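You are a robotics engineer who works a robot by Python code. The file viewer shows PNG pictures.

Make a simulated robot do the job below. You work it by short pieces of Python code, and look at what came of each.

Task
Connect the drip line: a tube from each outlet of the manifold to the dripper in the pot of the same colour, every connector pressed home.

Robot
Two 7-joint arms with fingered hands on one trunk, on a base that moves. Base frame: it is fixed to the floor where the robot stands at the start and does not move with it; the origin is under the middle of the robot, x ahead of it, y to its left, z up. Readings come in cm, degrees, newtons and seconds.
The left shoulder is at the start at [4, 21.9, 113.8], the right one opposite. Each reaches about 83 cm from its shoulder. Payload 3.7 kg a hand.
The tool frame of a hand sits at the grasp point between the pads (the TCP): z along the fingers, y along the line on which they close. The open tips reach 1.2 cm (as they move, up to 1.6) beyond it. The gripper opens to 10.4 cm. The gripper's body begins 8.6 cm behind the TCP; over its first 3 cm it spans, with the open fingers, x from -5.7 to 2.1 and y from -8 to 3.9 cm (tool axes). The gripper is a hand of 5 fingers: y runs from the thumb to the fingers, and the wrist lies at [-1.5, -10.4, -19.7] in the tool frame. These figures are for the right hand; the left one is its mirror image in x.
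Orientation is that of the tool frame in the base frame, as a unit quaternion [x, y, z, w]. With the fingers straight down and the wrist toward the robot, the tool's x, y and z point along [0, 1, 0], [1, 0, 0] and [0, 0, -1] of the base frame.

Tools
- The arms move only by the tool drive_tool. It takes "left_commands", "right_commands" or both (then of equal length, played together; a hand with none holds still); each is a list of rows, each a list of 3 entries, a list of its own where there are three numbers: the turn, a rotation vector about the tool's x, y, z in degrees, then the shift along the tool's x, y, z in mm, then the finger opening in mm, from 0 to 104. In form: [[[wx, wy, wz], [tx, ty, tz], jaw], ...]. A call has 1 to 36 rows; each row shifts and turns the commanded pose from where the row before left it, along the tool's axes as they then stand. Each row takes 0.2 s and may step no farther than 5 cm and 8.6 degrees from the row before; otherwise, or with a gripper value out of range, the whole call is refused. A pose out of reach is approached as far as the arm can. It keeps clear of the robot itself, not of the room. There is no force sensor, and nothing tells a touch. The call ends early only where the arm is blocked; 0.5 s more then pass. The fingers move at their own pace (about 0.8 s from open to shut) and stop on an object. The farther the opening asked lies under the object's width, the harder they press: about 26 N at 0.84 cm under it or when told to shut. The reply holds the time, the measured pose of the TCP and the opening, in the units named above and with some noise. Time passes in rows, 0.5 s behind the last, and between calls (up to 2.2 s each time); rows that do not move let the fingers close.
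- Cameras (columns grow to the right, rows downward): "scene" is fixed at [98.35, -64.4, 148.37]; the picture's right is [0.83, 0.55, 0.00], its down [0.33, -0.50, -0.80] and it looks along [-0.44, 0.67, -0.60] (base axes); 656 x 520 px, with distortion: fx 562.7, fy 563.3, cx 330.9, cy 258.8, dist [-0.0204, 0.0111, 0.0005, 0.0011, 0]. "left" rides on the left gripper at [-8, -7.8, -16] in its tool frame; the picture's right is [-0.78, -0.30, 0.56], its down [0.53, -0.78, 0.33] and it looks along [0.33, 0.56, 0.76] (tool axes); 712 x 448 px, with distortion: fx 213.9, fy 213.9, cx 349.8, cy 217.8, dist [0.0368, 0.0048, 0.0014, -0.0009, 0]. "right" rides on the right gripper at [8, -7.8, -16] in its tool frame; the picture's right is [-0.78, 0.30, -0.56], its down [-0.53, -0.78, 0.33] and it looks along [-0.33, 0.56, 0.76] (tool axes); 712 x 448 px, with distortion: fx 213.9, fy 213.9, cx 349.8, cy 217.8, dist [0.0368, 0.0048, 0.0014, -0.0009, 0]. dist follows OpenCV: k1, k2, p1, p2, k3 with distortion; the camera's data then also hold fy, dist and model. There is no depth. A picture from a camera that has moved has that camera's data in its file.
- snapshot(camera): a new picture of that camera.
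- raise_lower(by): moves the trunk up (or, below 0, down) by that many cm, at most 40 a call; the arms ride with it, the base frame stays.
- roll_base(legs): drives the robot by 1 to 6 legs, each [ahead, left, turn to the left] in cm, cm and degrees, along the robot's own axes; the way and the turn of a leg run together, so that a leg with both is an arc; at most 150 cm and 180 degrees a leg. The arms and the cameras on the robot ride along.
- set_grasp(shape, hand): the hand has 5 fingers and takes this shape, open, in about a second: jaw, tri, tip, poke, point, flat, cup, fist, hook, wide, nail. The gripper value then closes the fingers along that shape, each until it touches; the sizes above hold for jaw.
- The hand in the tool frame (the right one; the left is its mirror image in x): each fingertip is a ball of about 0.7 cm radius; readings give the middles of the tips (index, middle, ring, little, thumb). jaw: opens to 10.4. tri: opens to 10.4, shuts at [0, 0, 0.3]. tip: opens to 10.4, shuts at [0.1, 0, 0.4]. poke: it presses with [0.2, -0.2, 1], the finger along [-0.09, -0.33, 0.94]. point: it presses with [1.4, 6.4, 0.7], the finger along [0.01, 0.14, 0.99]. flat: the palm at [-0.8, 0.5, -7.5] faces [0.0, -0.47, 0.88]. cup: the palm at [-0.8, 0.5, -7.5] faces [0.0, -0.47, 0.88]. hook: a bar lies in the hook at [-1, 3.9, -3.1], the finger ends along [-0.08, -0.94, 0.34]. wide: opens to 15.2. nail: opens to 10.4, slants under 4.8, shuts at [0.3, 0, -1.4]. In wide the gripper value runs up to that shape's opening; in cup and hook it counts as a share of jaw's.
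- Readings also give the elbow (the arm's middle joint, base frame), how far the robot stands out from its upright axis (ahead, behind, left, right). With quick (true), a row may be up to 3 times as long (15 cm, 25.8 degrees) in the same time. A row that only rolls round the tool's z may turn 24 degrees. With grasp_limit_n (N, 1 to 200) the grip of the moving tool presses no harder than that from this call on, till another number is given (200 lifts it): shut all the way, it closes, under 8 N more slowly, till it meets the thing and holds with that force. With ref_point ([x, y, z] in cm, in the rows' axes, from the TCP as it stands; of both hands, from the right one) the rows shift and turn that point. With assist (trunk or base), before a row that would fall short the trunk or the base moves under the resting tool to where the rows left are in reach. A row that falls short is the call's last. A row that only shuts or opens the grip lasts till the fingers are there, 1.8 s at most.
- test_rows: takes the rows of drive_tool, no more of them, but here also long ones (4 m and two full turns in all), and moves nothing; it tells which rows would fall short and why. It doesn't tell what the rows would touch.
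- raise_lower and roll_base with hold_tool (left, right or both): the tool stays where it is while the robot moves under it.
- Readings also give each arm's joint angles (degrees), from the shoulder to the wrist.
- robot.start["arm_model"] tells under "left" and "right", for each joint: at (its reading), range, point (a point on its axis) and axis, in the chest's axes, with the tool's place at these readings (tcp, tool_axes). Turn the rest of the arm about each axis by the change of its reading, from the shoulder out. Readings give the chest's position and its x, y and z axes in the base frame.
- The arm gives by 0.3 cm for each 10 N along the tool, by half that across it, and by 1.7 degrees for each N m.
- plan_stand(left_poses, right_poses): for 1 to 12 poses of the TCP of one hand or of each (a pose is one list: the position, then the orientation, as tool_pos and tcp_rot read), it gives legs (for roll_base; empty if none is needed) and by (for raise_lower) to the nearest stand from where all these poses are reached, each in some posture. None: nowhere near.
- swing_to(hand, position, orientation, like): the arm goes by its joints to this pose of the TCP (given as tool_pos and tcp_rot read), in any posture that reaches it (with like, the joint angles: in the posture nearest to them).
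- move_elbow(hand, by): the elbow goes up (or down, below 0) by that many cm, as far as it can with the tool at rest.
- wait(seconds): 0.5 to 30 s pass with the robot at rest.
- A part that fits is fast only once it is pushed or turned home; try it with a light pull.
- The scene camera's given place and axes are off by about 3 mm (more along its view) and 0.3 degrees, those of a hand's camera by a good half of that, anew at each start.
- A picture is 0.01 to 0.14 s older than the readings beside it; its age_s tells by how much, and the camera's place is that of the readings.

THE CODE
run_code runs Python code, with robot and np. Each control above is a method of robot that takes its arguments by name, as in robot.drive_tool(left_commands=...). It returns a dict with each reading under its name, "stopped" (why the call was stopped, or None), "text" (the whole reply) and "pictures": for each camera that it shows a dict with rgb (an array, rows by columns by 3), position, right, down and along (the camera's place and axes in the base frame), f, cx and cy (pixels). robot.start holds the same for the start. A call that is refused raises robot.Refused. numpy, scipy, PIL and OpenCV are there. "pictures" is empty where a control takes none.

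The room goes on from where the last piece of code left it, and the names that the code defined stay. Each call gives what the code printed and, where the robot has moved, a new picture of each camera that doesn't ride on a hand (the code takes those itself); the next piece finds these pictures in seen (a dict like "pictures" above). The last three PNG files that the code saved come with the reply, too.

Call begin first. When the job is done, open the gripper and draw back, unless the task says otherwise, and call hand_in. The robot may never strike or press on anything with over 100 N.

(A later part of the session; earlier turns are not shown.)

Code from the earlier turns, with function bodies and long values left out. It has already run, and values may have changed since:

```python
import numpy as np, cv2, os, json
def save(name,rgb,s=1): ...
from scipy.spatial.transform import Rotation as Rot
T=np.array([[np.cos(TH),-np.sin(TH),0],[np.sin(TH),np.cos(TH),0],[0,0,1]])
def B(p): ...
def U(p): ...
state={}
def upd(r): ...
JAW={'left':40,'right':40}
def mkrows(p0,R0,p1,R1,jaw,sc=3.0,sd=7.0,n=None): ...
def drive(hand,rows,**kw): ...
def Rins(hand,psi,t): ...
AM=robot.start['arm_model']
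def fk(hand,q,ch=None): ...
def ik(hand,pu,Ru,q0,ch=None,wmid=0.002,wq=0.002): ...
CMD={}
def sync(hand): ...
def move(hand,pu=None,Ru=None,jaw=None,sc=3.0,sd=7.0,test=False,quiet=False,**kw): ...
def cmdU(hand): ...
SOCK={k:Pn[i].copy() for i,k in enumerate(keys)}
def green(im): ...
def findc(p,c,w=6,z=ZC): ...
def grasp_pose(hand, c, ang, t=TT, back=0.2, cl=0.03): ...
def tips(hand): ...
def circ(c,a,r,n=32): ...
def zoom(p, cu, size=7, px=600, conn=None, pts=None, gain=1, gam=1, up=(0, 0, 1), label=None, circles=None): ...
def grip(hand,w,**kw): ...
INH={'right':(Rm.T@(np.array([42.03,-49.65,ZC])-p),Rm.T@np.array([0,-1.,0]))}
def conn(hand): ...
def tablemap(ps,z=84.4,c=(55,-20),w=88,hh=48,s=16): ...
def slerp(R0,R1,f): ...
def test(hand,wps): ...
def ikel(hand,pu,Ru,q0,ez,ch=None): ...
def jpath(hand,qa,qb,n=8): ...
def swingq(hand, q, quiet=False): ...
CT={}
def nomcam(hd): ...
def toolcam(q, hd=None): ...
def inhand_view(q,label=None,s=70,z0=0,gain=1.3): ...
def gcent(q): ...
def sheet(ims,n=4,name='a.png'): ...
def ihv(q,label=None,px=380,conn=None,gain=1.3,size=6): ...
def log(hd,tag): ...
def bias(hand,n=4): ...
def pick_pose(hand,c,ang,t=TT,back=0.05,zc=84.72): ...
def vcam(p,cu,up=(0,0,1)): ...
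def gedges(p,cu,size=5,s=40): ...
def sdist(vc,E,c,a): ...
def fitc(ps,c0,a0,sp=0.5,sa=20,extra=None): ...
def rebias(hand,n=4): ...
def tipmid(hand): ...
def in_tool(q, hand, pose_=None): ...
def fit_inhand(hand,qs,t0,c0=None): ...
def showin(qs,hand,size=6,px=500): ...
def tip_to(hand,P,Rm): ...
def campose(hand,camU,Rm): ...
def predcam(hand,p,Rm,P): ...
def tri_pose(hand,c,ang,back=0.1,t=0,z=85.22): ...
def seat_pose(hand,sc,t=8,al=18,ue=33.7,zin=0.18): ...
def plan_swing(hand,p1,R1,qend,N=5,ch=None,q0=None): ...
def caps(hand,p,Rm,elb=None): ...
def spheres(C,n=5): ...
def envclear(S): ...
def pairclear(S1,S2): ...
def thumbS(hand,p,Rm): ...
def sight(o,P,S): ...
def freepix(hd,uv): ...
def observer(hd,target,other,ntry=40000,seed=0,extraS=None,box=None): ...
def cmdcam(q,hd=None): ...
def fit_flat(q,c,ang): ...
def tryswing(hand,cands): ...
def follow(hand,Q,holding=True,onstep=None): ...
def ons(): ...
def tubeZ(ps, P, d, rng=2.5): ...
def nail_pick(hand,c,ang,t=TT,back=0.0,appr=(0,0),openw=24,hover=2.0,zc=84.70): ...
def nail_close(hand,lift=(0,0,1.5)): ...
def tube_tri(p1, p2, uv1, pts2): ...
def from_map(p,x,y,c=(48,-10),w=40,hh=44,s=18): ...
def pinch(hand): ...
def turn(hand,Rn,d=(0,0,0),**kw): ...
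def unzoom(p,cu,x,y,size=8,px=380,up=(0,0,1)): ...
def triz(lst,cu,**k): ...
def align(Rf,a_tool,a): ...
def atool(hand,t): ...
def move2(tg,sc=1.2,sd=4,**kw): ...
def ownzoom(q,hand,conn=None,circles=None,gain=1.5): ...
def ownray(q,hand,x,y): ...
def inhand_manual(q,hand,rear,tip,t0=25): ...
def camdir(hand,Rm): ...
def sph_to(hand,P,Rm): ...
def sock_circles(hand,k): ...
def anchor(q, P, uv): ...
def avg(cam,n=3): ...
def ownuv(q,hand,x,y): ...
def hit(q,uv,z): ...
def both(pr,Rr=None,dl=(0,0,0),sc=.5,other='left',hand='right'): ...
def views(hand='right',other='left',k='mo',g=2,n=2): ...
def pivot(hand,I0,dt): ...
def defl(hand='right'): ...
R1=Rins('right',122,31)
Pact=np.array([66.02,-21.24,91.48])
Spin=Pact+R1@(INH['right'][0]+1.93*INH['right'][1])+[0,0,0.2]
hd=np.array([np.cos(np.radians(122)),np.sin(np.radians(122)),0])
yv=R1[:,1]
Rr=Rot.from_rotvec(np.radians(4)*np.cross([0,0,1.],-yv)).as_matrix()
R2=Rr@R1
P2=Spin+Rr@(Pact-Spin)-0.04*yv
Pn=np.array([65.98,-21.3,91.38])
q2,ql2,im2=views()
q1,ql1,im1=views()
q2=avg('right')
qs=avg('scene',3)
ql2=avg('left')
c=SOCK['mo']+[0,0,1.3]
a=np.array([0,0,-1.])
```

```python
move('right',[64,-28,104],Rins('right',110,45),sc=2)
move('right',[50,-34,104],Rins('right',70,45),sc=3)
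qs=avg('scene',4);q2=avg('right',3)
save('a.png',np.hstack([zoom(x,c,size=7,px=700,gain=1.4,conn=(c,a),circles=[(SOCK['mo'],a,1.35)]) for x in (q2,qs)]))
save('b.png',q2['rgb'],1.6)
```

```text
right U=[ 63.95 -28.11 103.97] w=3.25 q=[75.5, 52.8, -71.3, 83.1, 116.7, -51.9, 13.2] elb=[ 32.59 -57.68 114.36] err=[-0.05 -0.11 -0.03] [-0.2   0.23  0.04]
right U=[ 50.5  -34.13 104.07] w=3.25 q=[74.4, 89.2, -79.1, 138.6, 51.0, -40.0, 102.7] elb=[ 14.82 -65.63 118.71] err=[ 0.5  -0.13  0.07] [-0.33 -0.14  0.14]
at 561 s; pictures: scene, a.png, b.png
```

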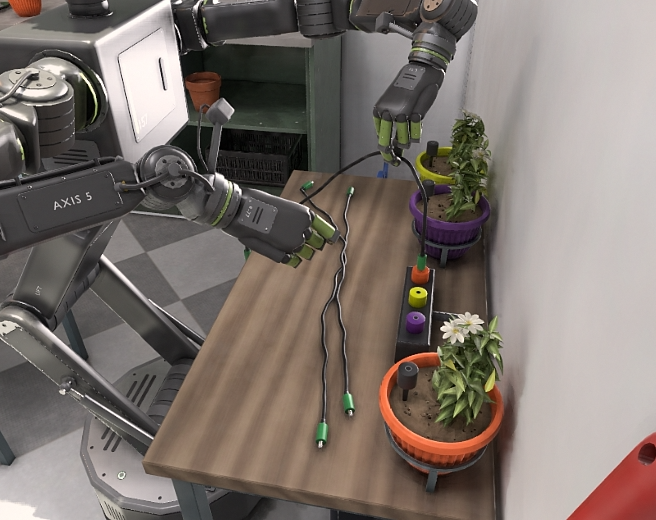

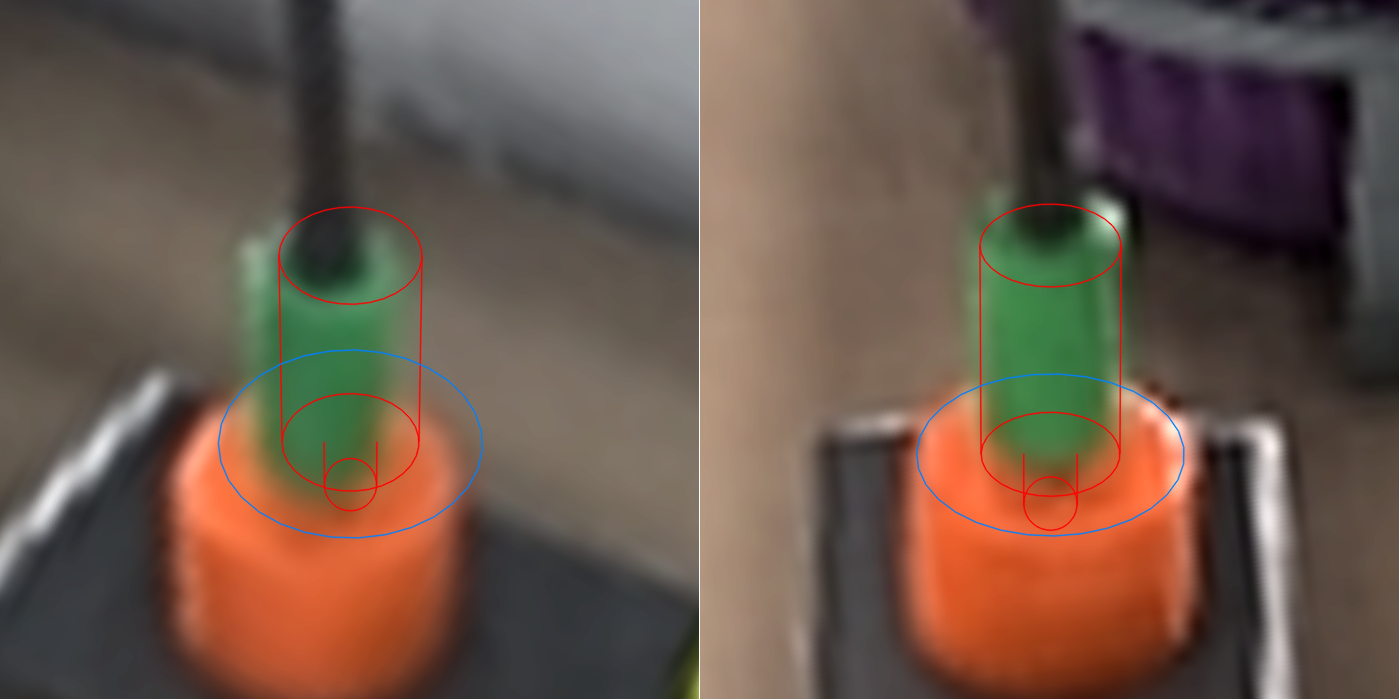

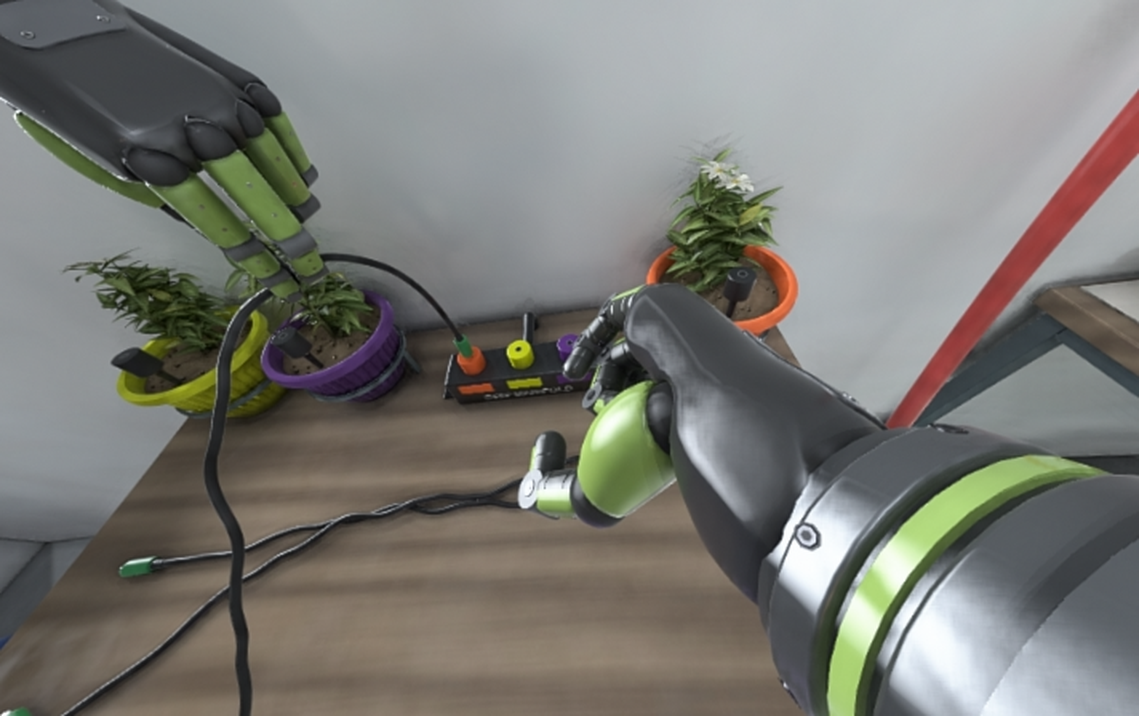

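```python
def lowview(hd,target,S2,ntry=30000,seed=0,dmax=20,hmax=3.0,az=(100,260),n=6,maxrot=130):
    rng=np.random.default_rng(seed);out=[];p0,R0=cmdU(hd);q0=np.array(state[hd+'_joint angles'])
    for i in range(ntry):
        A=np.radians(rng.uniform(*az));D=rng.uniform(9,dmax)
        cam=target+np.array([D*np.cos(A),D*np.sin(A),rng.uniform(0,hmax)])
        Rm=Rot.random(random_state=rng).as_matrix();ang=np.degrees(Rot.from_matrix(Rm@R0.T).magnitude())
        if ang>maxrot: continue
        v=(Rm@CT[hd][1]).T@(target-cam)
        if v[2]<0.55*D: continue
        p=campose(hd,cam,Rm)
        if not freepix(hd,predcam(hd,p,Rm,target)): continue
        S=spheres(caps(hd,p,Rm));e=envclear(S);c=pairclear(S,S2)
        if e<1.5 or c<2.5: continue
        out.append((v[2]+ang/25,p,Rm,cam,e,c,ang))
    out.sort(key=lambda x:x[0]);res=[];print(len(out))
    for sc_,p,Rm,cam,e,c,ang in out[:120]:
        q,er=ik(hd,p,Rm,q0);rg=np.array(AM[hd]['range']);mg=np.min(np.minimum(q-rg[:,0],rg[:,1]-q))
        if er>0.05 or mg<6: continue
        S=spheres(caps(hd,p,Rm,fk(hd,q)[2][3]))
        if envclear(S)<1.5 or pairclear(S,S2)<2.5: continue
        res.append((p,Rm,q));print('%.1f'%sc_,'tcp',p,'cam',cam,'z',Rm[:,2],'x',Rm[:,0],'px',np.round(predcam(hd,p,Rm,target)),'clr %.1f %.1f rot %.0f'%(e,c,ang),np.round(q))
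        if len(res)>=n: break
    return res
pl,Rl=cmdU('left')
def lineS(P,r=0.6):
    P=np.array(P,float);o=[]
    for a_,b_ in zip(P[:-1],P[1:]):
        for f in np.linspace(0,1,int(np.linalg.norm(b_-a_)/1.5)+2): o.append(np.r_[a_+(b_-a_)*f,r])
    return np.array(o)
S2=np.vstack([spheres(caps('left',pl,Rl,U(state['left_elbow']))),lineS([[66.4,-22.3,91],[66,-22,104],pl,[48,-11,103],[33,-7,85]])])
res=lowview('right',SOCK['mo']+[0,0,0.2],S2,ntry=120000)
```

```text
236
10.0 tcp [ 69.41 -38.13  95.64] cam [ 55.43 -25.12  91.62] z [ 0.87 -0.39 -0.31] x [ 0.34  0.92 -0.21] px [ 64. 100.] clr 1.7 8.3 rot 89 [ 50.  43. -86.  94. -55. -81. 103.]
10.5 tcp [ 65.27 -35.67  95.88] cam [ 57.86 -17.76  93.66] z [ 0.71 -0.64 -0.3 ] x [0.68 0.73 0.05] px [125. 273.] clr 1.8 6.6 rot 93 [  39.   25.  -69.   87.  -64. -102.   96.]
10.5 tcp [ 72.64 -32.61 101.57] cam [ 56.86 -24.31  93.63] z [ 0.9  -0.39 -0.18] x [ 0.2   0.76 -0.61] px [ 85. 145.] clr 2.9 3.7 rot 108 [ 62.  43. -91.  96. -53. -67.  78.]
10.5 tcp [ 72.62 -28.19 103.79] cam [ 56.98 -26.23  92.28] z [0.99 0.12 0.07] x [-0.08  0.9  -0.43] px [ 68. 281.] clr 3.3 2.7 rot 110 [  66.   41. -102.   80.  -88.  -69.  129.]
10.7 tcp [ 74.   -30.04  97.13] cam [ 57.76 -19.62  94.18] z [ 0.94 -0.15 -0.3 ] x [ 0.15  0.99 -0.04] px [224. 331.] clr 1.6 2.7 rot 82 [ 56.  34. -88.  85. -56. -73. 116.]
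10.9 tcp [ 73.86 -31.29 101.96] cam [ 57.29 -26.26  92.96] z [ 0.96 -0.25 -0.13] x [ 0.1   0.74 -0.67] px [104. 122.] clr 1.8 3.4 rot 113 [ 64.  44. -93.  92. -62. -57.  86.]
at 561 s; pictures: none, as the robot has not moved
```

```python
def Rpd(hand,psi,pit,roll=0):
    A,P=np.radians([psi,pit]);z=np.array([np.cos(A)*np.cos(P),np.sin(A)*np.cos(P),-np.sin(P)]);x=np.array([-np.sin(A),np.cos(A),0.])
    return np.column_stack([x,np.cross(z,x),z])@Rot.from_rotvec([0,0,np.radians(roll)]).as_matrix()
def chk(hd,p,Rm,S2=None,tgt=None,q0=None):
    q,er=ik(hd,np.array(p,float),Rm,state[hd+'_joint angles'] if q0 is None else q0);S=spheres(caps(hd,np.array(p,float),Rm,fk(hd,q)[2][3]))
    print('tcp',np.array(p),'cam',p+Rm@CT[hd][0],'q',np.round(q),'er %.2f'%er,'env %.1f'%envclear(S),'pair %.1f'%(pairclear(S,S2) if S2 is not None else 99),'' if tgt is None else np.round(predcam(hd,p,Rm,tgt)));return q
print(np.array(AM['right']['range']).tolist())
tg=SOCK['mo']+[0,0,.2]
for psi,pit,ro in [(-25,12,-15),(-25,10,-25),(-15,10,-25)]:
    Rm=Rpd('right',psi,pit,ro);p=campose('right',[51,-22,92.3],Rm);chk('right',p,Rm,S2,tg)
Rm=Rpd('right',-25,10,-25);p=campose('right',[51,-22,92.3],Rm)
test('right',[(np.array([56,-36,106.]),Rpd('right',10,25,30)),(p+[0,0,8],Rm),(p,Rm)])
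```

```text
[[-66.0, 170.0], [-23.0, 147.0], [-147.0, 147.0], [2.0, 144.0], [-164.0, 164.0], [-115.0, 115.0], [-172.0, 172.0]]
tcp [ 64.58 -34.63  98.37] cam [ 51.  -22.   92.3] q [ 45.  43. -83. 103. -64. -87.  92.] er 0.00 env 2.9 pair 7.5 [127. 199.]
tcp [ 65.25 -33.01  99.81] cam [ 51.  -22.   92.3] q [ 49.  44. -86. 105. -63. -82.  83.] er 0.00 env 4.5 pair 5.6 [145. 198.]
tcp [ 66.95 -30.37  99.81] cam [ 51.  -22.   92.3] q [ 53.  44. -89. 103. -65. -74.  91.] er 0.00 env 4.5 pair 3.0 [180. 240.]
16 right hand would fall short: row 3, 4 (row 3: joint 4 at its end (1 is at the shoulder); short by 0.4 cm and 5.0 degrees; another posture of the arm reaches the last pose; with assist the robot looks for a place from which the rows are in reach)
at 561 s; pictures: scene
```

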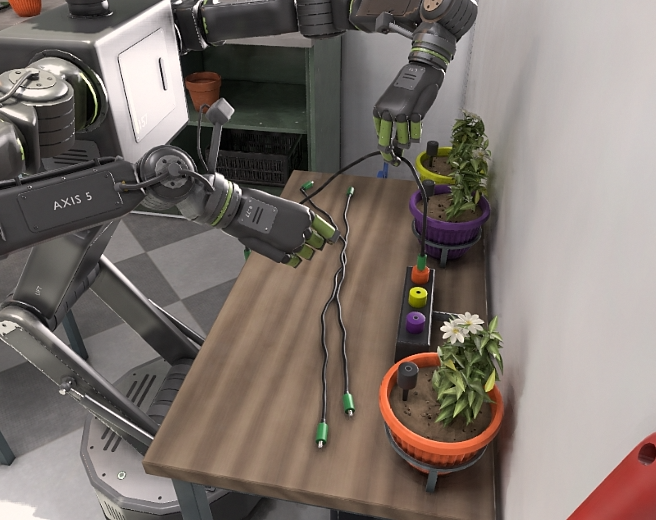

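```python
def pathchk(hd,W,S2=None,n=5):
    p0,R0=cmdU(hd);q=np.array(state[hd+'_joint angles']);o=[]
    for p1,R1_ in W:
        m=[99,99]
        for f in np.linspace(0,1,n+1)[1:]:
            p=p0+(np.array(p1)-p0)*f;Rm=slerp(R0,R1_,f);q,er=ik(hd,p,Rm,q);S=spheres(caps(hd,p,Rm,fk(hd,q)[2][3]))
            m=[min(m[0],envclear(S)),min(m[1],pairclear(S,S2) if S2 is not None else 99)]
        print(np.array(p1),'q',np.round(q),'er %.2f env %.1f pair %.1f'%(er,*m));p0,R0=np.array(p1),R1_
    test(hd,W)
W=[(np.array([61,-34,104.]),Rins('right',55,35)),(np.array([64,-35,105.]),Rpd('right',0,20,20)),(p+[0,-1,4],Rm),(p,Rm)]
pathchk('right',W,S2)
```

```text
[ 61. -34. 104.] q [ 47.  70. -52. 125.  32. -49. 120.] er 0.00 env 9.2 pair 10.1
[ 64. -35. 105.] q [ 17.  39. -35. 119. -54. -57. 100.] er 0.00 env 8.6 pair 8.3
[ 65.25 -34.01 103.81] q [ 18.  33. -39. 111. -72. -52.  65.] er 0.00 env 6.0 pair 5.9
[ 65.25 -33.01  99.81] q [ 16.  30. -40. 105. -81. -52.  72.] er 0.00 env 3.4 pair 5.6
18 every row is in reach
at 561 s; pictures: scene
```

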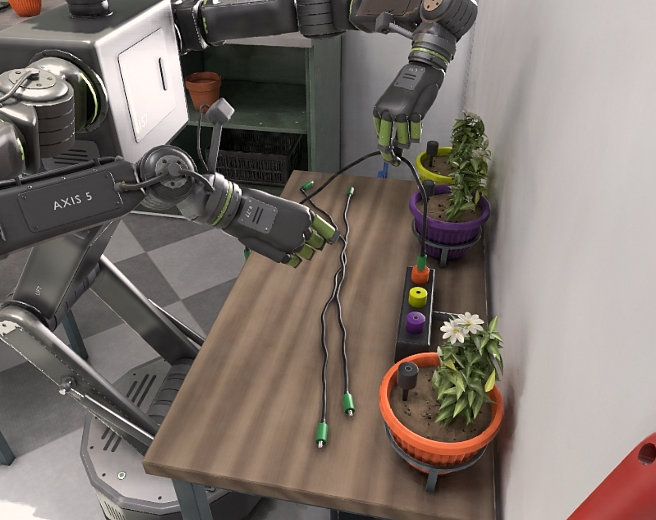

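```python
for p_,R_ in W[:3]: move('right',p_,R_,sc=3)
print(envclear(spheres(caps('right',*cmdU('right'),U(state['right_elbow'])))))
if U(state['right_elbow'])[2]>97: move('right',*W[3],sc=2)
q2=avg('right',4)
c=SOCK['mo']+[0,0,1.3];a=np.array([0,0,-1.])
save('a.png',np.hstack([zoom(q2,c,size=6,px=700,gain=1.5,conn=(c,a),circles=[(SOCK['mo'],a,1.35)]),zoom(q2,c,size=6,px=700,gain=1.5)]))
save('b.png',q2['rgb'],1.6)
```

```text
right U=[ 61.12 -34.2  104.1 ] w=3.25 q=[69.9, 73.6, -78.1, 125.0, 28.2, -44.3, 130.7] elb=[ 23.02 -63.74 116.27] err=[ 0.12 -0.2   0.1 ] [ 0.17 -0.04  0.12]
right U=[ 64.12 -35.23 105.04] w=3.25 q=[58.7, 55.2, -88.3, 120.0, -44.6, -83.1, 123.2] elb=[ 29.24 -58.67 109.28] err=[ 0.12 -0.23  0.04] [0.03 0.24 0.18]
right U=[ 65.46 -34.09 103.67] w=3.25 q=[64.0, 47.2, -99.4, 111.2, -53.7, -88.2, 84.4] elb=[ 33.11 -55.65 109.2 ] err=[ 0.21 -0.08 -0.14] [-0.18  0.13  0.14]
8.47577556252061
right U=[ 65.34 -33.05  99.91] w=3.25 q=[59.6, 43.4, -100.1, 105.5, -57.3, -89.8, 87.3] elb=[ 33.01 -53.98 106.85] err=[ 0.09 -0.04  0.1 ] [-0.09  0.34  0.09]
at 568 s; pictures: scene, a.png, b.png
```

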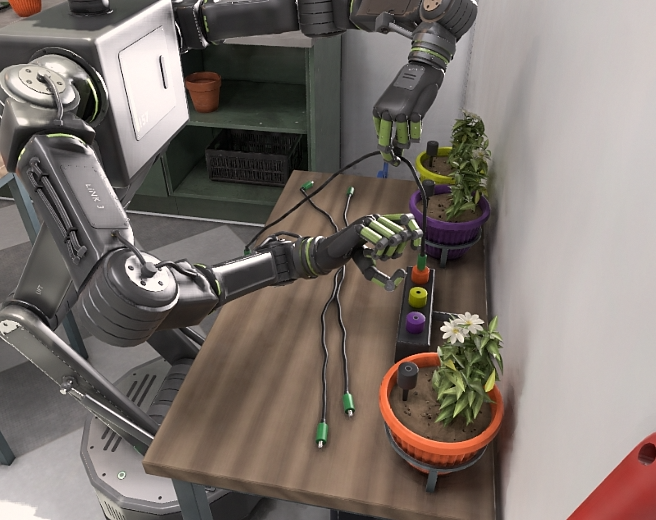

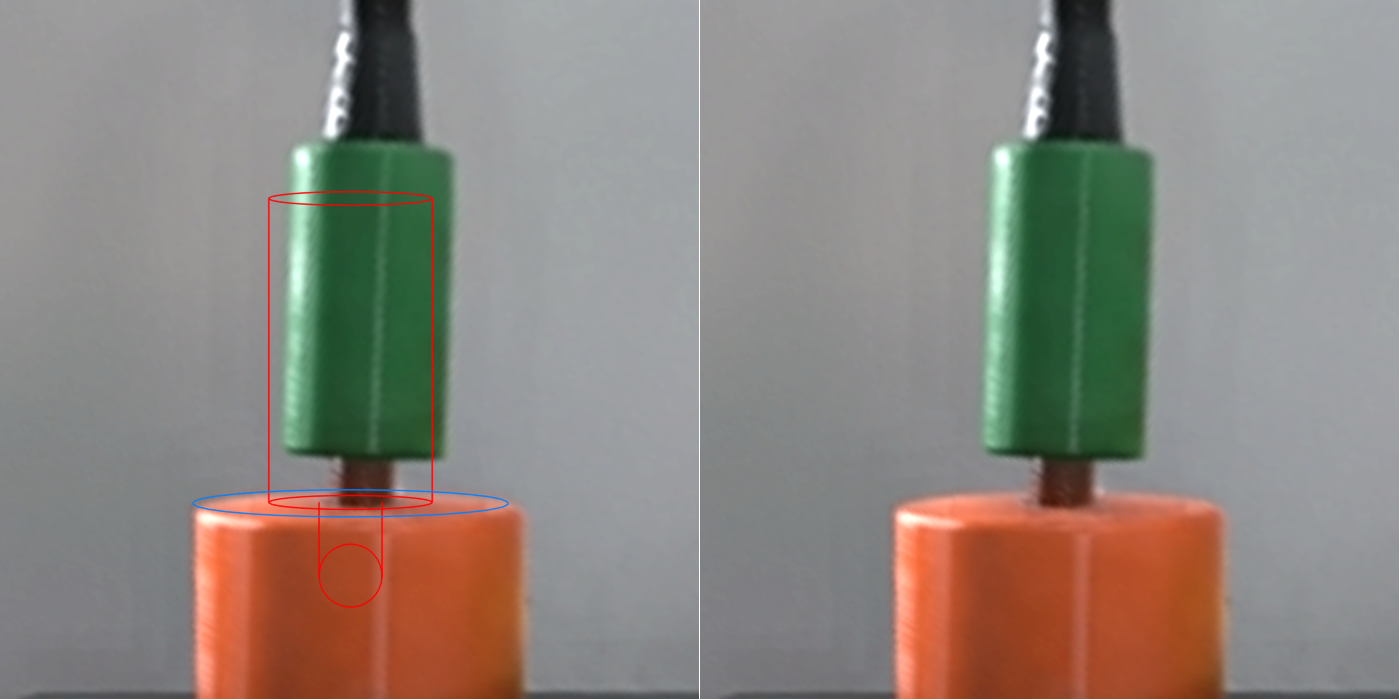

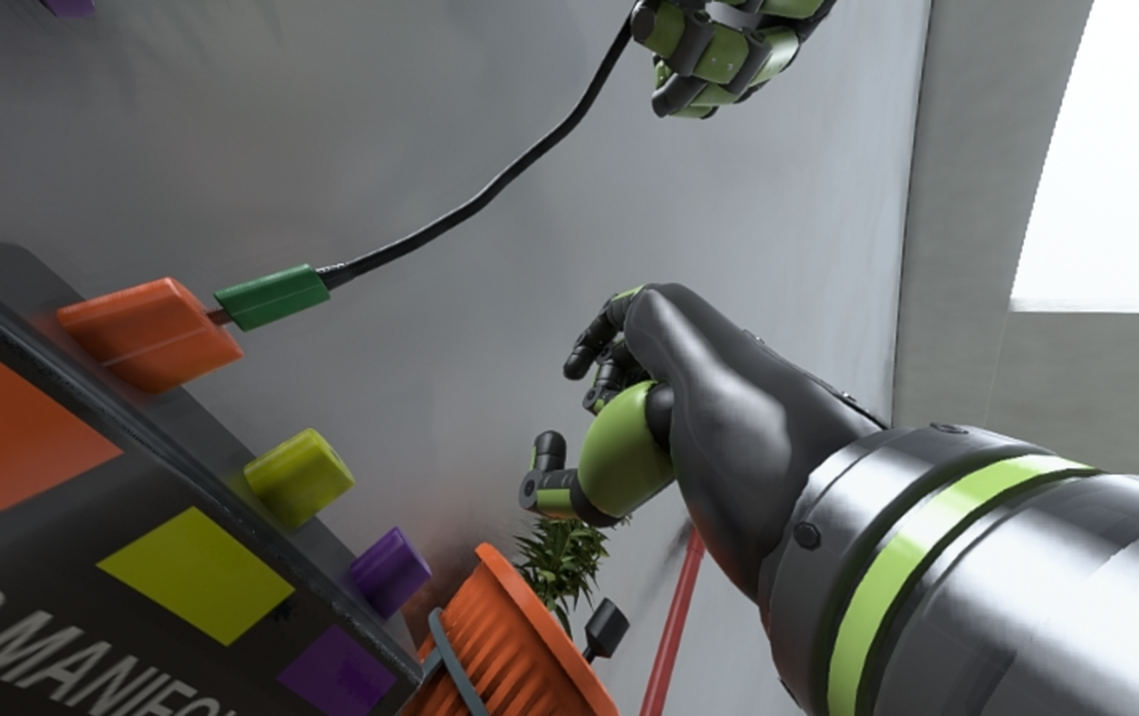

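```python
LOWV=list(W)
for p_,R_ in [W[2],W[1],W[0]]: move('right',p_,R_,sc=3,quiet=True)
R3=Rins('right',122,34)
PCs=np.array([0.42,-0.2,-1.42])
Pg=np.array([66.25,-22.22,93.25])-R3@PCs;print(Pg)
W2=[(np.array([64,-29,104.]),Rins('right',110,45)),(Pg+[0,0,5]-hd*4,Rins('right',122,40)),(Pg+[0,0,1.2]-hd*1.8,R3)]
pathchk('right',W2,None)
for p_,R_ in W2: move('right',p_,R_,sc=2)
move('right',Pg,R3,sc=.6)
INH['right']=(R3.T@(np.array([66.25,-22.22,92.74])-Pg),atool('right',34))
q1,ql1,im1=views();save('a.png',im1)
```

```text
[ 65.92 -21.31  92.11]
[ 64. -29. 104.] q [ 63.  49. -51.  81. 106. -61.  15.] er 0.00 env 3.9 pair 99.0
[ 68.04 -24.71  97.11] q [ 62.  26. -41.  48. 103. -76. -11.] er 0.00 env -2.1 pair 99.0
[ 66.87 -22.84  93.31] q [ 56.  22. -35.  44. 102. -76. -14.] er 0.00 env -1.9 pair 99.0
10 every row is in reach
right U=[ 64.12 -29.06 103.99] w=3.25 q=[79.6, 54.2, -78.3, 82.0, 123.0, -49.9, 8.4] elb=[ 32.35 -58.09 116.08] err=[ 0.12 -0.06 -0.01] [0.01 0.04 0.49]
right U=[ 68.28 -24.78  96.95] w=3.25 q=[72.0, 32.7, -72.1, 48.6, 131.3, -64.9, -16.3] elb=[ 39.02 -49.35 111.55] err=[ 0.24 -0.07 -0.16] [0.12 0.05 0.16]
right U=[ 67.12 -22.87  93.23] w=3.25 q=[66.8, 29.9, -71.3, 45.3, 135.9, -64.5, -20.0] elb=[ 38.87 -47.74 108.91] err=[ 0.24 -0.03 -0.08] [-0.24  0.17  0.24]
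right U=[ 66.14 -21.34  92.09] w=3.25 q=[64.8, 30.8, -71.4, 50.0, 135.0, -60.8, -18.7] elb=[ 38.17 -48.08 107.84] err=[ 0.22 -0.02 -0.02] [-0.24  0.17  0.24]
at 579 s; pictures: scene, a.png
```

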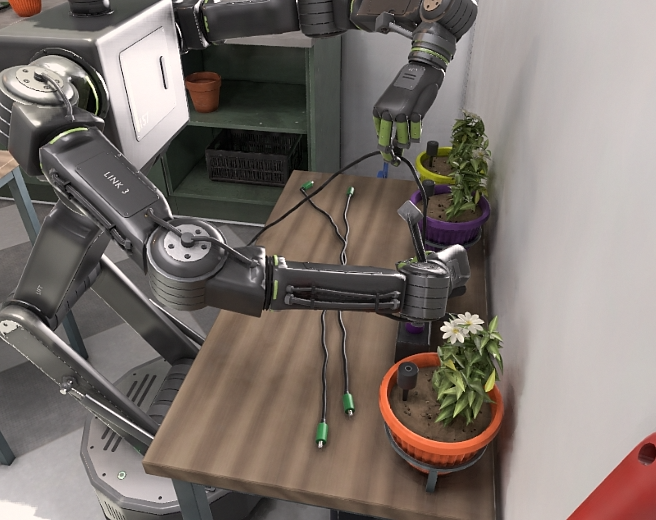

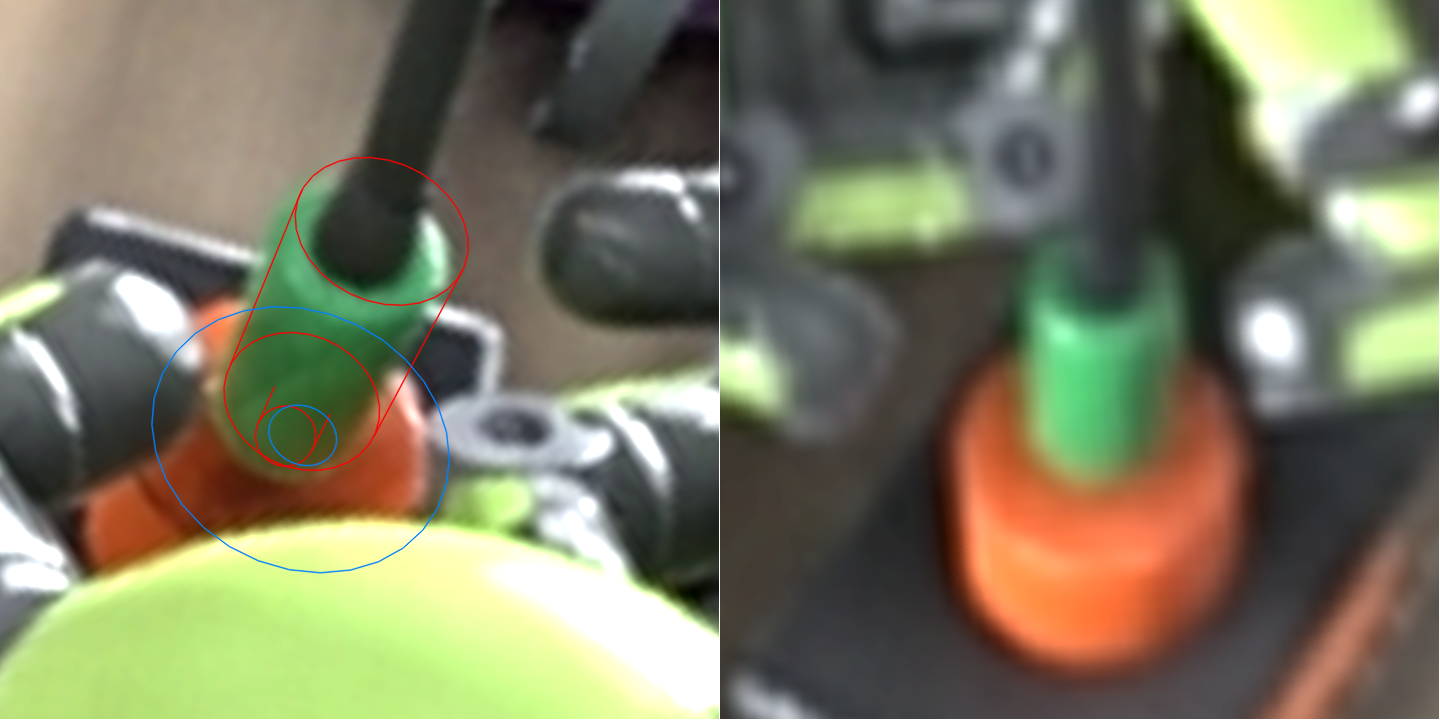

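```python
Pg2=Pg-0.2*R3[:,1]
move('right',Pg2,R3,sc=.2)
FK0=fk('right',np.array(state['right_joint angles']))[0]-Pg2;print(FK0)
grip('right',0,grasp_limit_n=5);upd(robot.wait(seconds=0.7));grip('right',0,grasp_limit_n=200);defl()
q0,ql0,im0=views()
move('right',Pg2+[0,0,-0.4],R3,sc=.1);defl()
q1,ql1,im1=views()
move('right',Pg2+[0,0,-0.75],R3,sc=.1);defl()
q2,ql2,im2=views()
save('a.png',im0);save('b.png',im1);save('c.png',im2);print(state['right_fingertips'])
```

```text
right U=[ 65.84 -21.46  92.16] w=3.25 q=[64.6, 31.2, -71.3, 50.7, 134.9, -60.7, -18.5] elb=[ 37.99 -48.21 108.1 ] err=[ 0.09 -0.04  0.05] [-0.24  0.17  0.24]
[ 0.01 -0.03  0.19]
right w 0.84 [[0.38, 0.93, -1.37], [-0.85, -0.36, -5.22], [0.24, -1.42, -1.5]]
right w 0.69 [[0.42, 1.04, -1.31], [-0.85, -0.29, -5.71], [0.41, -1.3, -1.63]]
defl [ 0.14  0.07 -0.03] F [ 9.  5. -2.] actual [ 65.89 -21.35  92.08]
right U=[ 65.97 -21.22  92.03] w=0.61 q=[64.5, 30.6, -71.1, 49.7, 135.0, -61.0, -19.1] elb=[ 37.99 -48.34 108.01] err=[0.22 0.2  0.32] [-0.02  0.19  0.27]
defl [0.02 0.21 0.29] F [ 1. 15. 19.] actual [ 65.77 -21.21  91.99]
right U=[ 65.98 -21.24  91.98] w=0.61 q=[64.4, 30.5, -70.9, 49.3, 135.1, -61.2, -19.4] elb=[ 38.01 -48.16 107.64] err=[0.23 0.18 0.62] [0.1  0.09 0.32]
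defl [0.04 0.16 0.61] F [-1. 16. 36.] actual [ 65.79 -21.26  91.97]
[[0.31, 0.92, -1.27], [-0.8, -0.18, -5.95], [-2.46, -0.43, -6.45], [-3.71, -0.52, -7.06], [0.35, -1.34, -1.66]]
at 585 s; pictures: scene, a.png, b.png, c.png
```

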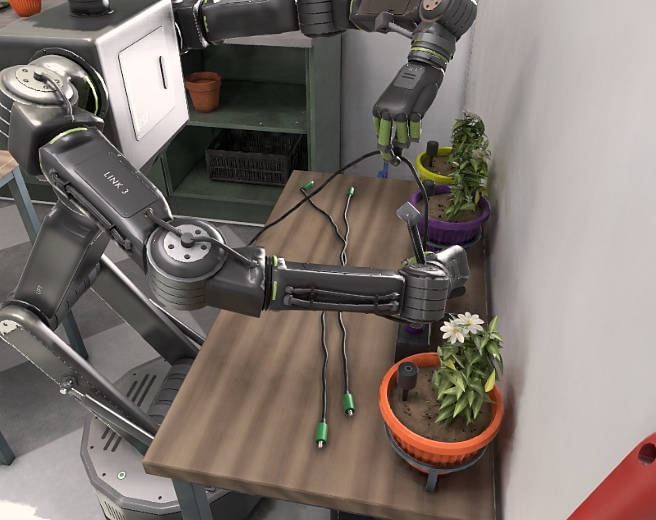

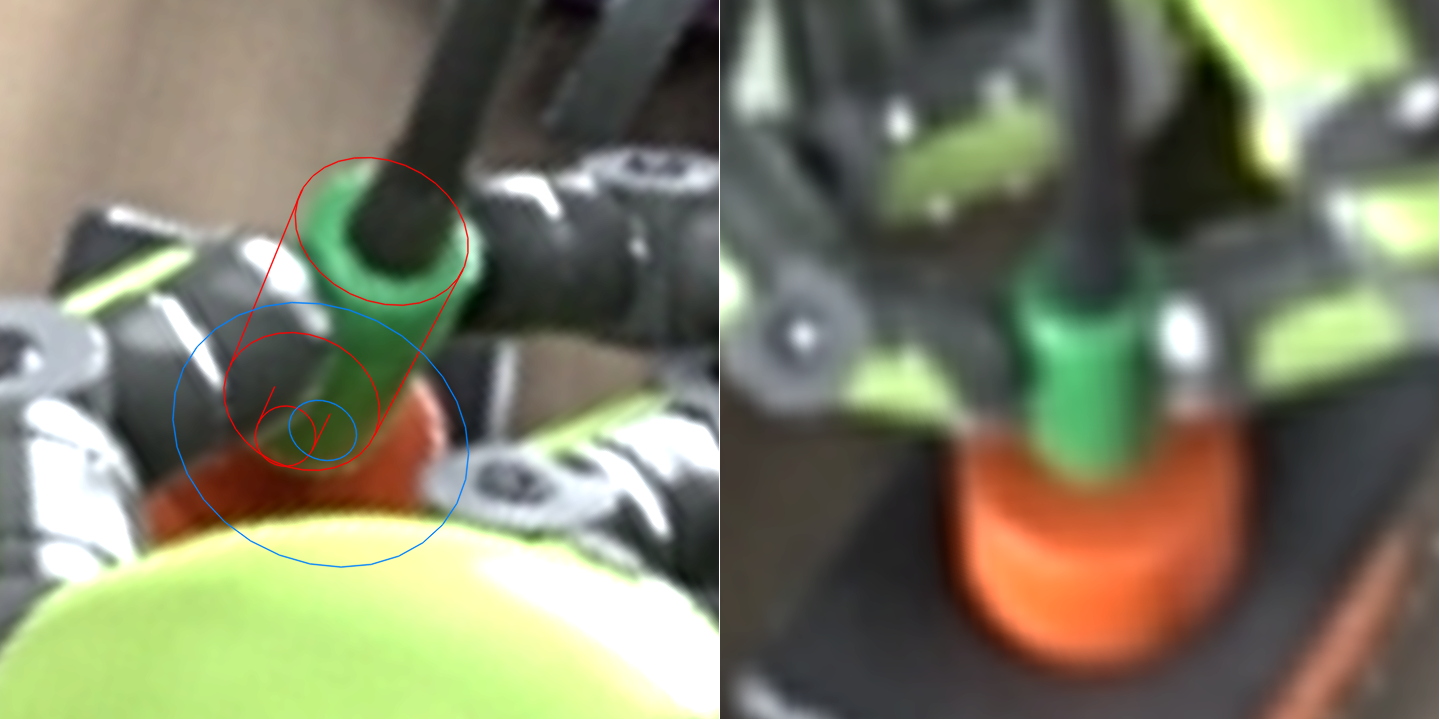

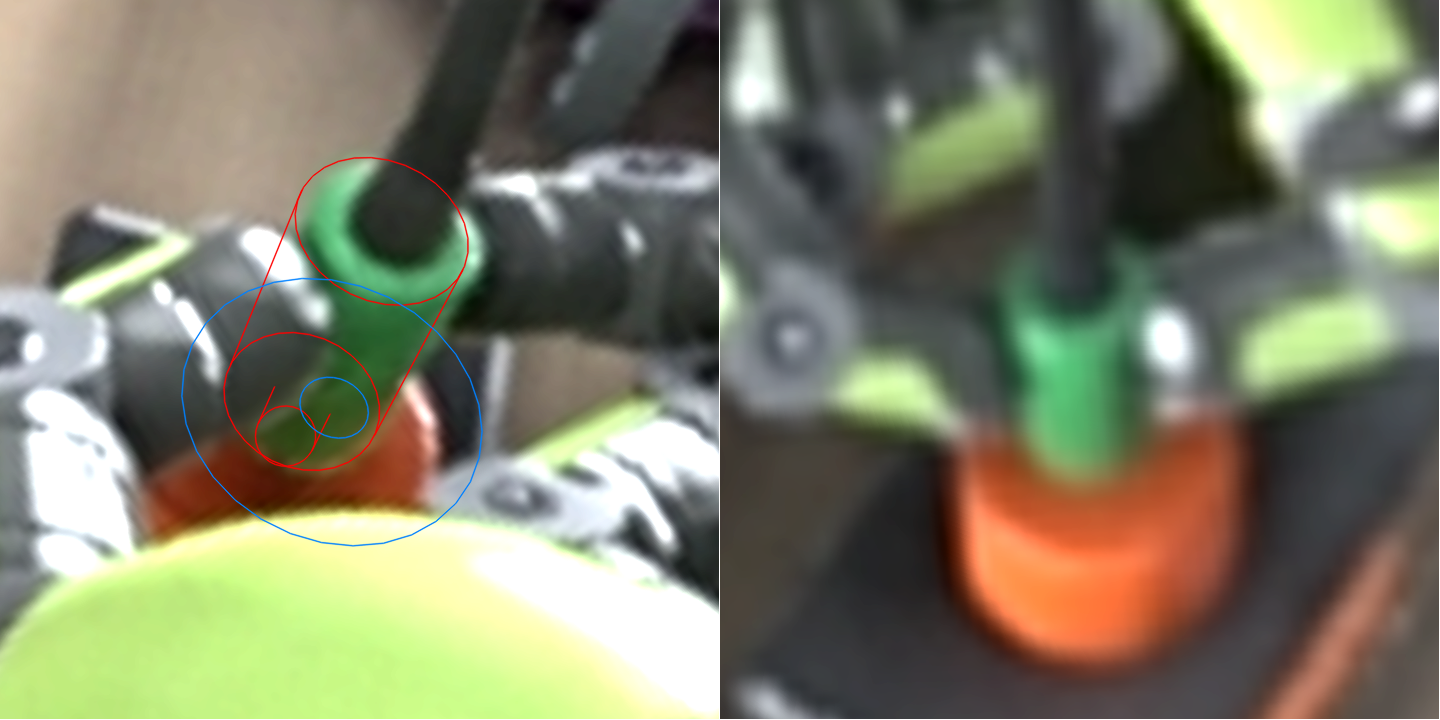

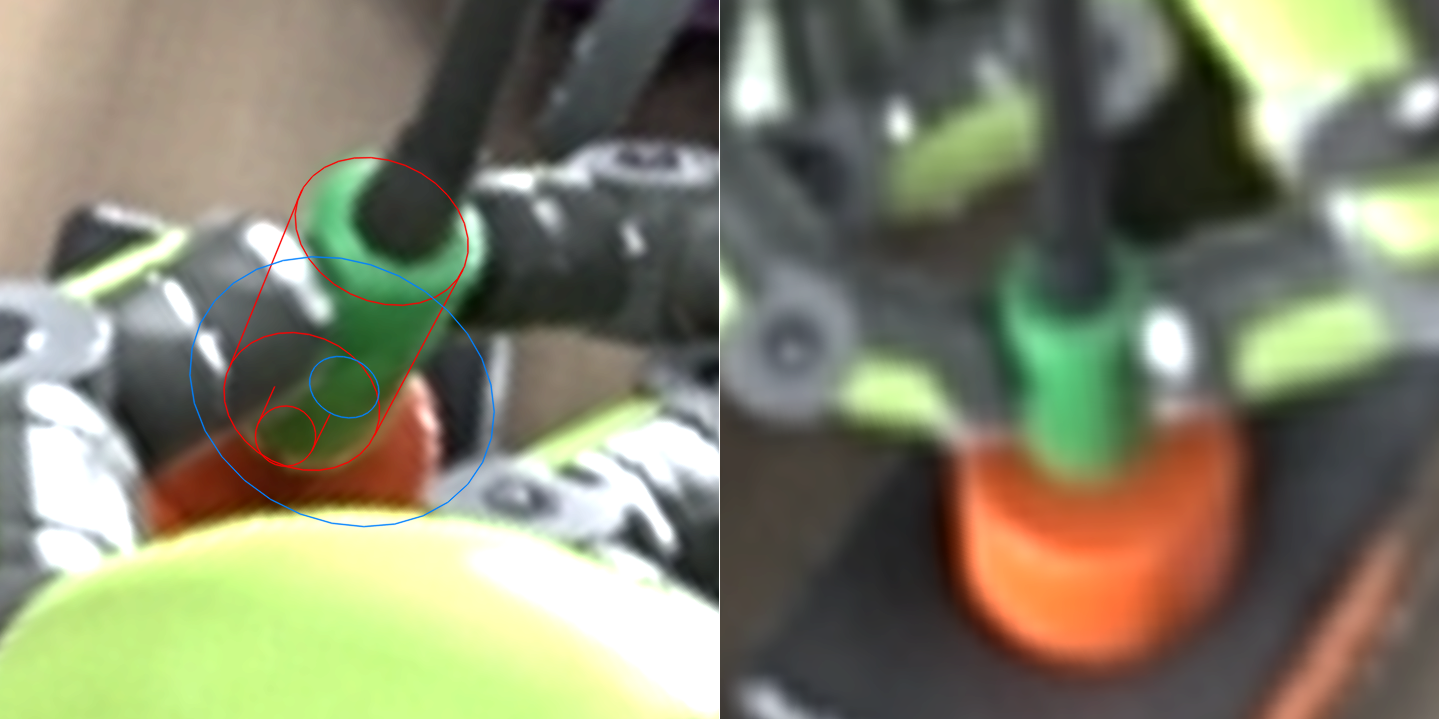

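```python
def path(hand,W,**kw):
    rows=[];p0,R0=CMD[hand]
    for pu,Ru in W:
        p1,R1_=B(pu),T@Ru;rows+=mkrows(p0,R0,p1,R1_,JAW[hand],n=1);p0,R0=p1,R1_
    r=drive(hand,rows,**kw);CMD[hand]=(p0,R0)
    if r['stopped'] or 'short' in r['text']:
        print(r['text']);sync(hand);raise RuntimeError('stopped/short')
    return r
def wobble(hand,P,Rm,M,amp,dz0,dz1,n=8,turns=2):
    W=[];N=n*turns
    for i in range(N+1):
        A=2*np.pi*i/n;am=np.radians(amp)*min(1,(i+1)/3,(N-i)/3);Rr=Rot.from_rotvec([am*np.cos(A),am*np.sin(A),0]).as_matrix()
        W.append((M+Rr@(P-M)+[0,0,dz0+(dz1-dz0)*i/N],Rr@Rm))
    return path(hand,W)
Pc=Pg2-0.05*R3[:,1];M=np.array([66.2,-22.25,90.9])
move('right',Pc+[0,0,-0.05],R3,sc=.2);defl()
q0,ql0,im0=views()
wobble('right',Pc,R3,M,3.5,-0.2,-0.6);defl()
q1,ql1,im1=views()
save('a.png',im0);save('b.png',im1);print(state['right_fingertips'])
```

```text
right U=[ 65.94 -21.38  92.05] w=0.57 q=[64.4, 31.1, -70.9, 50.7, 134.6, -60.8, -18.5] elb=[ 37.88 -48.67 108.05] err=[ 0.23  0.06 -0.01] [-0.14  0.29  0.23]
defl [0.09 0.18 0.06] F [ 7. 11.  5.] actual [ 65.8  -21.27  92.12]
defl [0.05 0.12 0.51] F [ 0. 13. 30.] actual [ 65.76 -21.33  92.02]
[[0.31, 0.92, -1.27], [-0.8, -0.18, -5.95], [-2.46, -0.43, -6.45], [-3.71, -0.52, -7.06], [0.46, -1.26, -1.51]]
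at 589 s; pictures: scene, a.png, b.png
```

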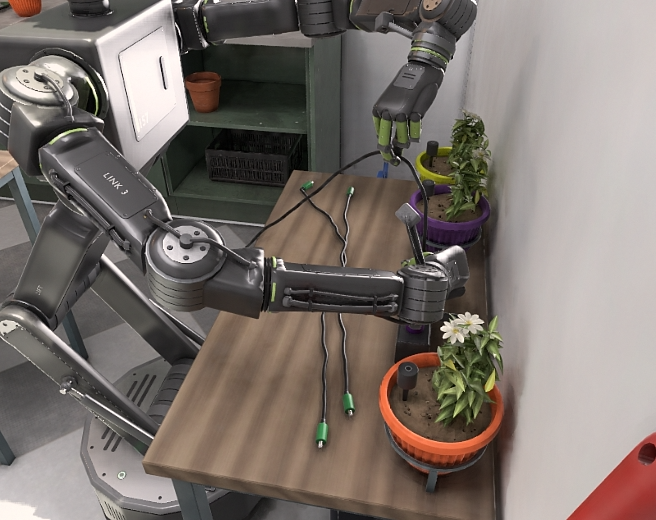

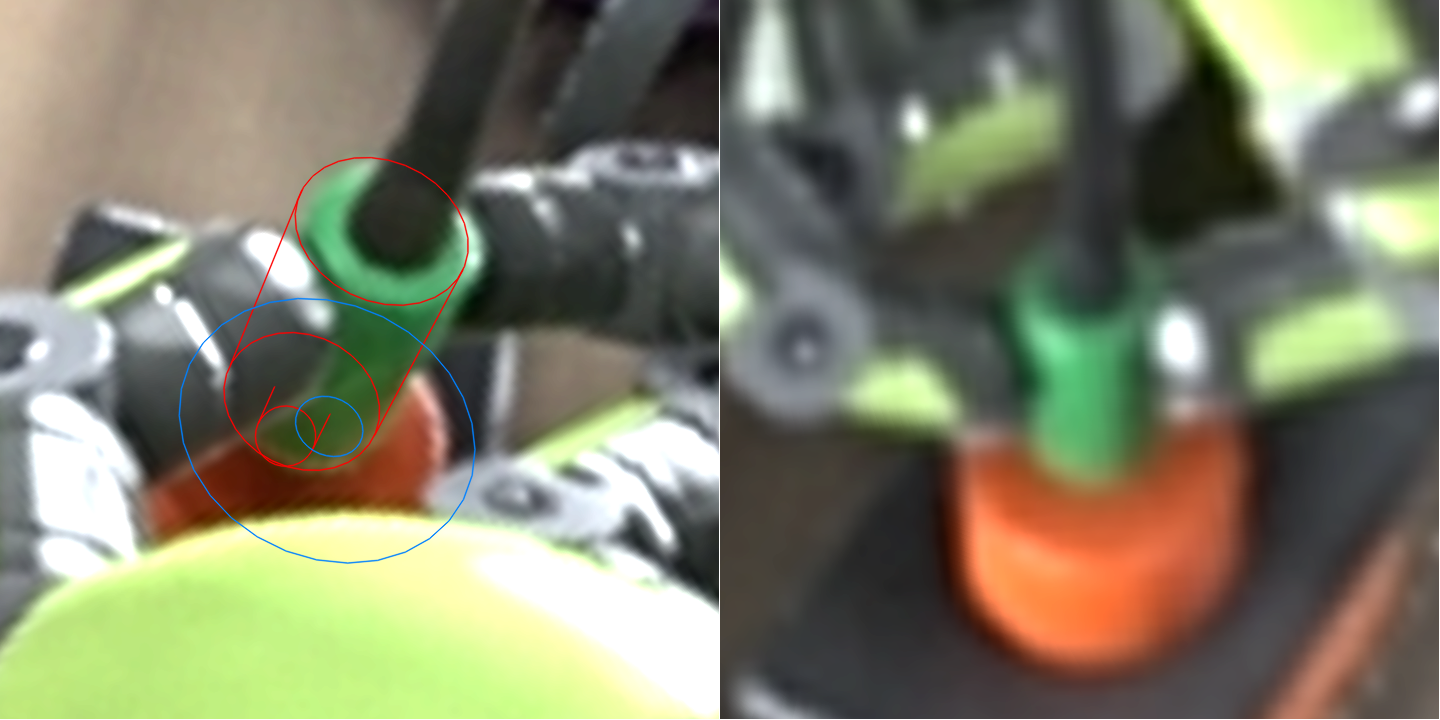

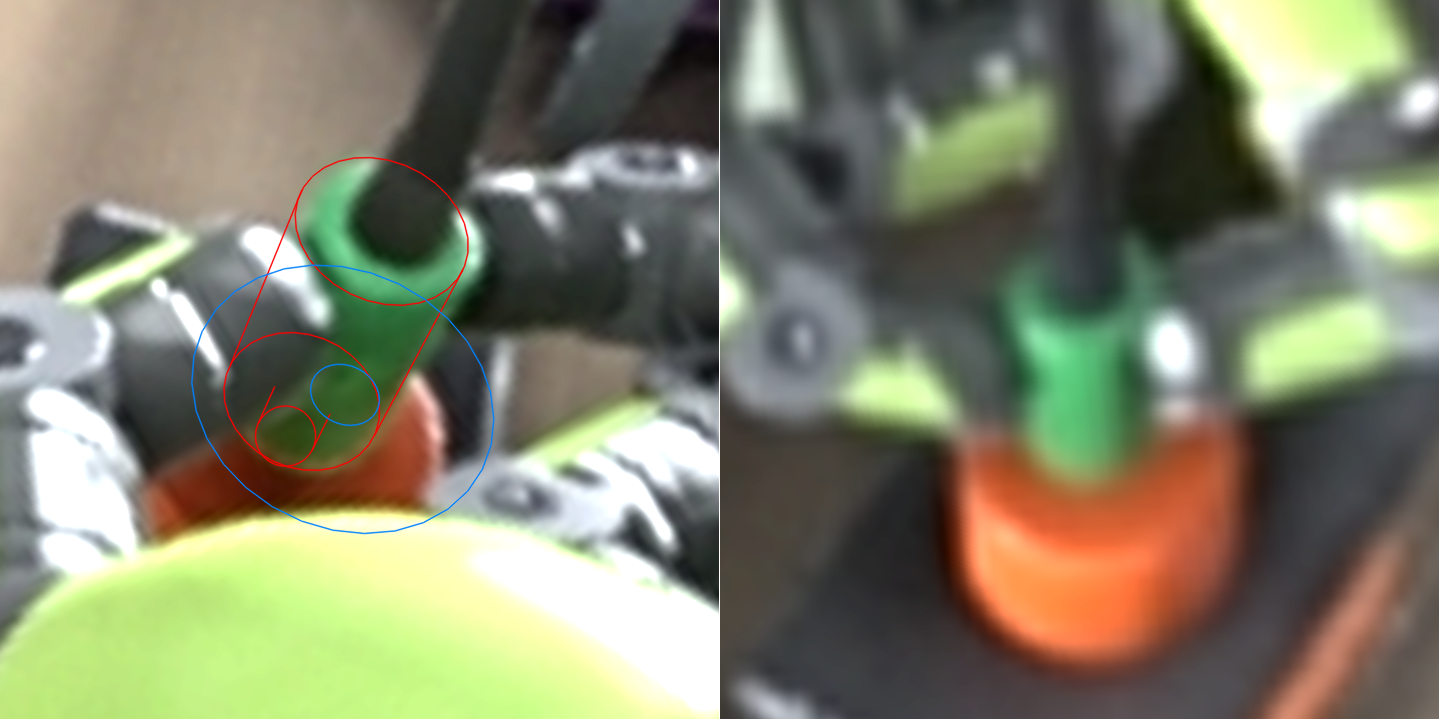

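```python
def shift(im0,im1,box,r=40):
    x0,y0,x1,y1=box;g0=im0.mean(2).astype(np.float32);g1=im1.mean(2).astype(np.float32)
    m=cv2.matchTemplate(g1[max(0,y0-r):y1+r,max(0,x0-r):x1+r],g0[y0:y1,x0:x1],cv2.TM_CCOEFF_NORMED);y,x=np.unravel_index(m.argmax(),m.shape)
    return int(x-min(r,x0)),int(y-min(r,y0))
def clean(q,ql): return np.hstack([ownzoom(q,'right',gain=2),zoom(ql,SOCK['mo']+[0,0,1.3],size=7,px=720,gain=1.3)])
IM=[]
Pc2=Pc+[0.05,0.08,0]
for dz in (-0.1,0.1,0.25,0.4):
    move('right',Pc2+[0,0,dz],R3,sc=.1,quiet=True);defl()
    q,ql,_=views();IM.append(clean(q,ql))
    print(dz,'corner',shift(IM[0],IM[-1],(45,185,170,235)),'stand',shift(IM[0],IM[-1],(520,40,680,140)),'sleeve own',shift(IM[0],IM[-1],(300,160,480,300)),'left sleeve',shift(IM[0],IM[-1],(1000,250,1180,400)),'left outlet',shift(IM[0],IM[-1],(930,560,1270,680)))
save('a.png',np.vstack([IM[0],IM[-1]]),0.8)
```

```text
defl [0.05 0.06 0.02] F [4. 4. 1.] actual [ 65.81 -21.31  92.02]
-0.1 corner (0, 0) stand (0, 0) sleeve own (0, 0) left sleeve (0, 0) left outlet (0, 0)
defl [-0.01  0.08 -0.22] F [  2.   1. -11.] actual [ 65.75 -21.29  91.99]
0.1 corner (3, 2) stand (4, -2) sleeve own (-2, 0) left sleeve (2, 2) left outlet (0, 1)
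defl [-0.04  0.04 -0.3 ] F [  1.  -2. -16.] actual [ 65.72 -21.32  92.06]
0.25 corner (3, 4) stand (3, 6) sleeve own (0, 6) left sleeve (4, 1) left outlet (0, 2)
defl [-0.07  0.   -0.35] F [ -1.  -5. -19.] actual [ 65.69 -21.37  92.16]
0.4 corner (9, 11) stand (12, 3) sleeve own (-2, 8) left sleeve (10, -4) left outlet (0, 3)
at 593 s; pictures: scene, a.png
```

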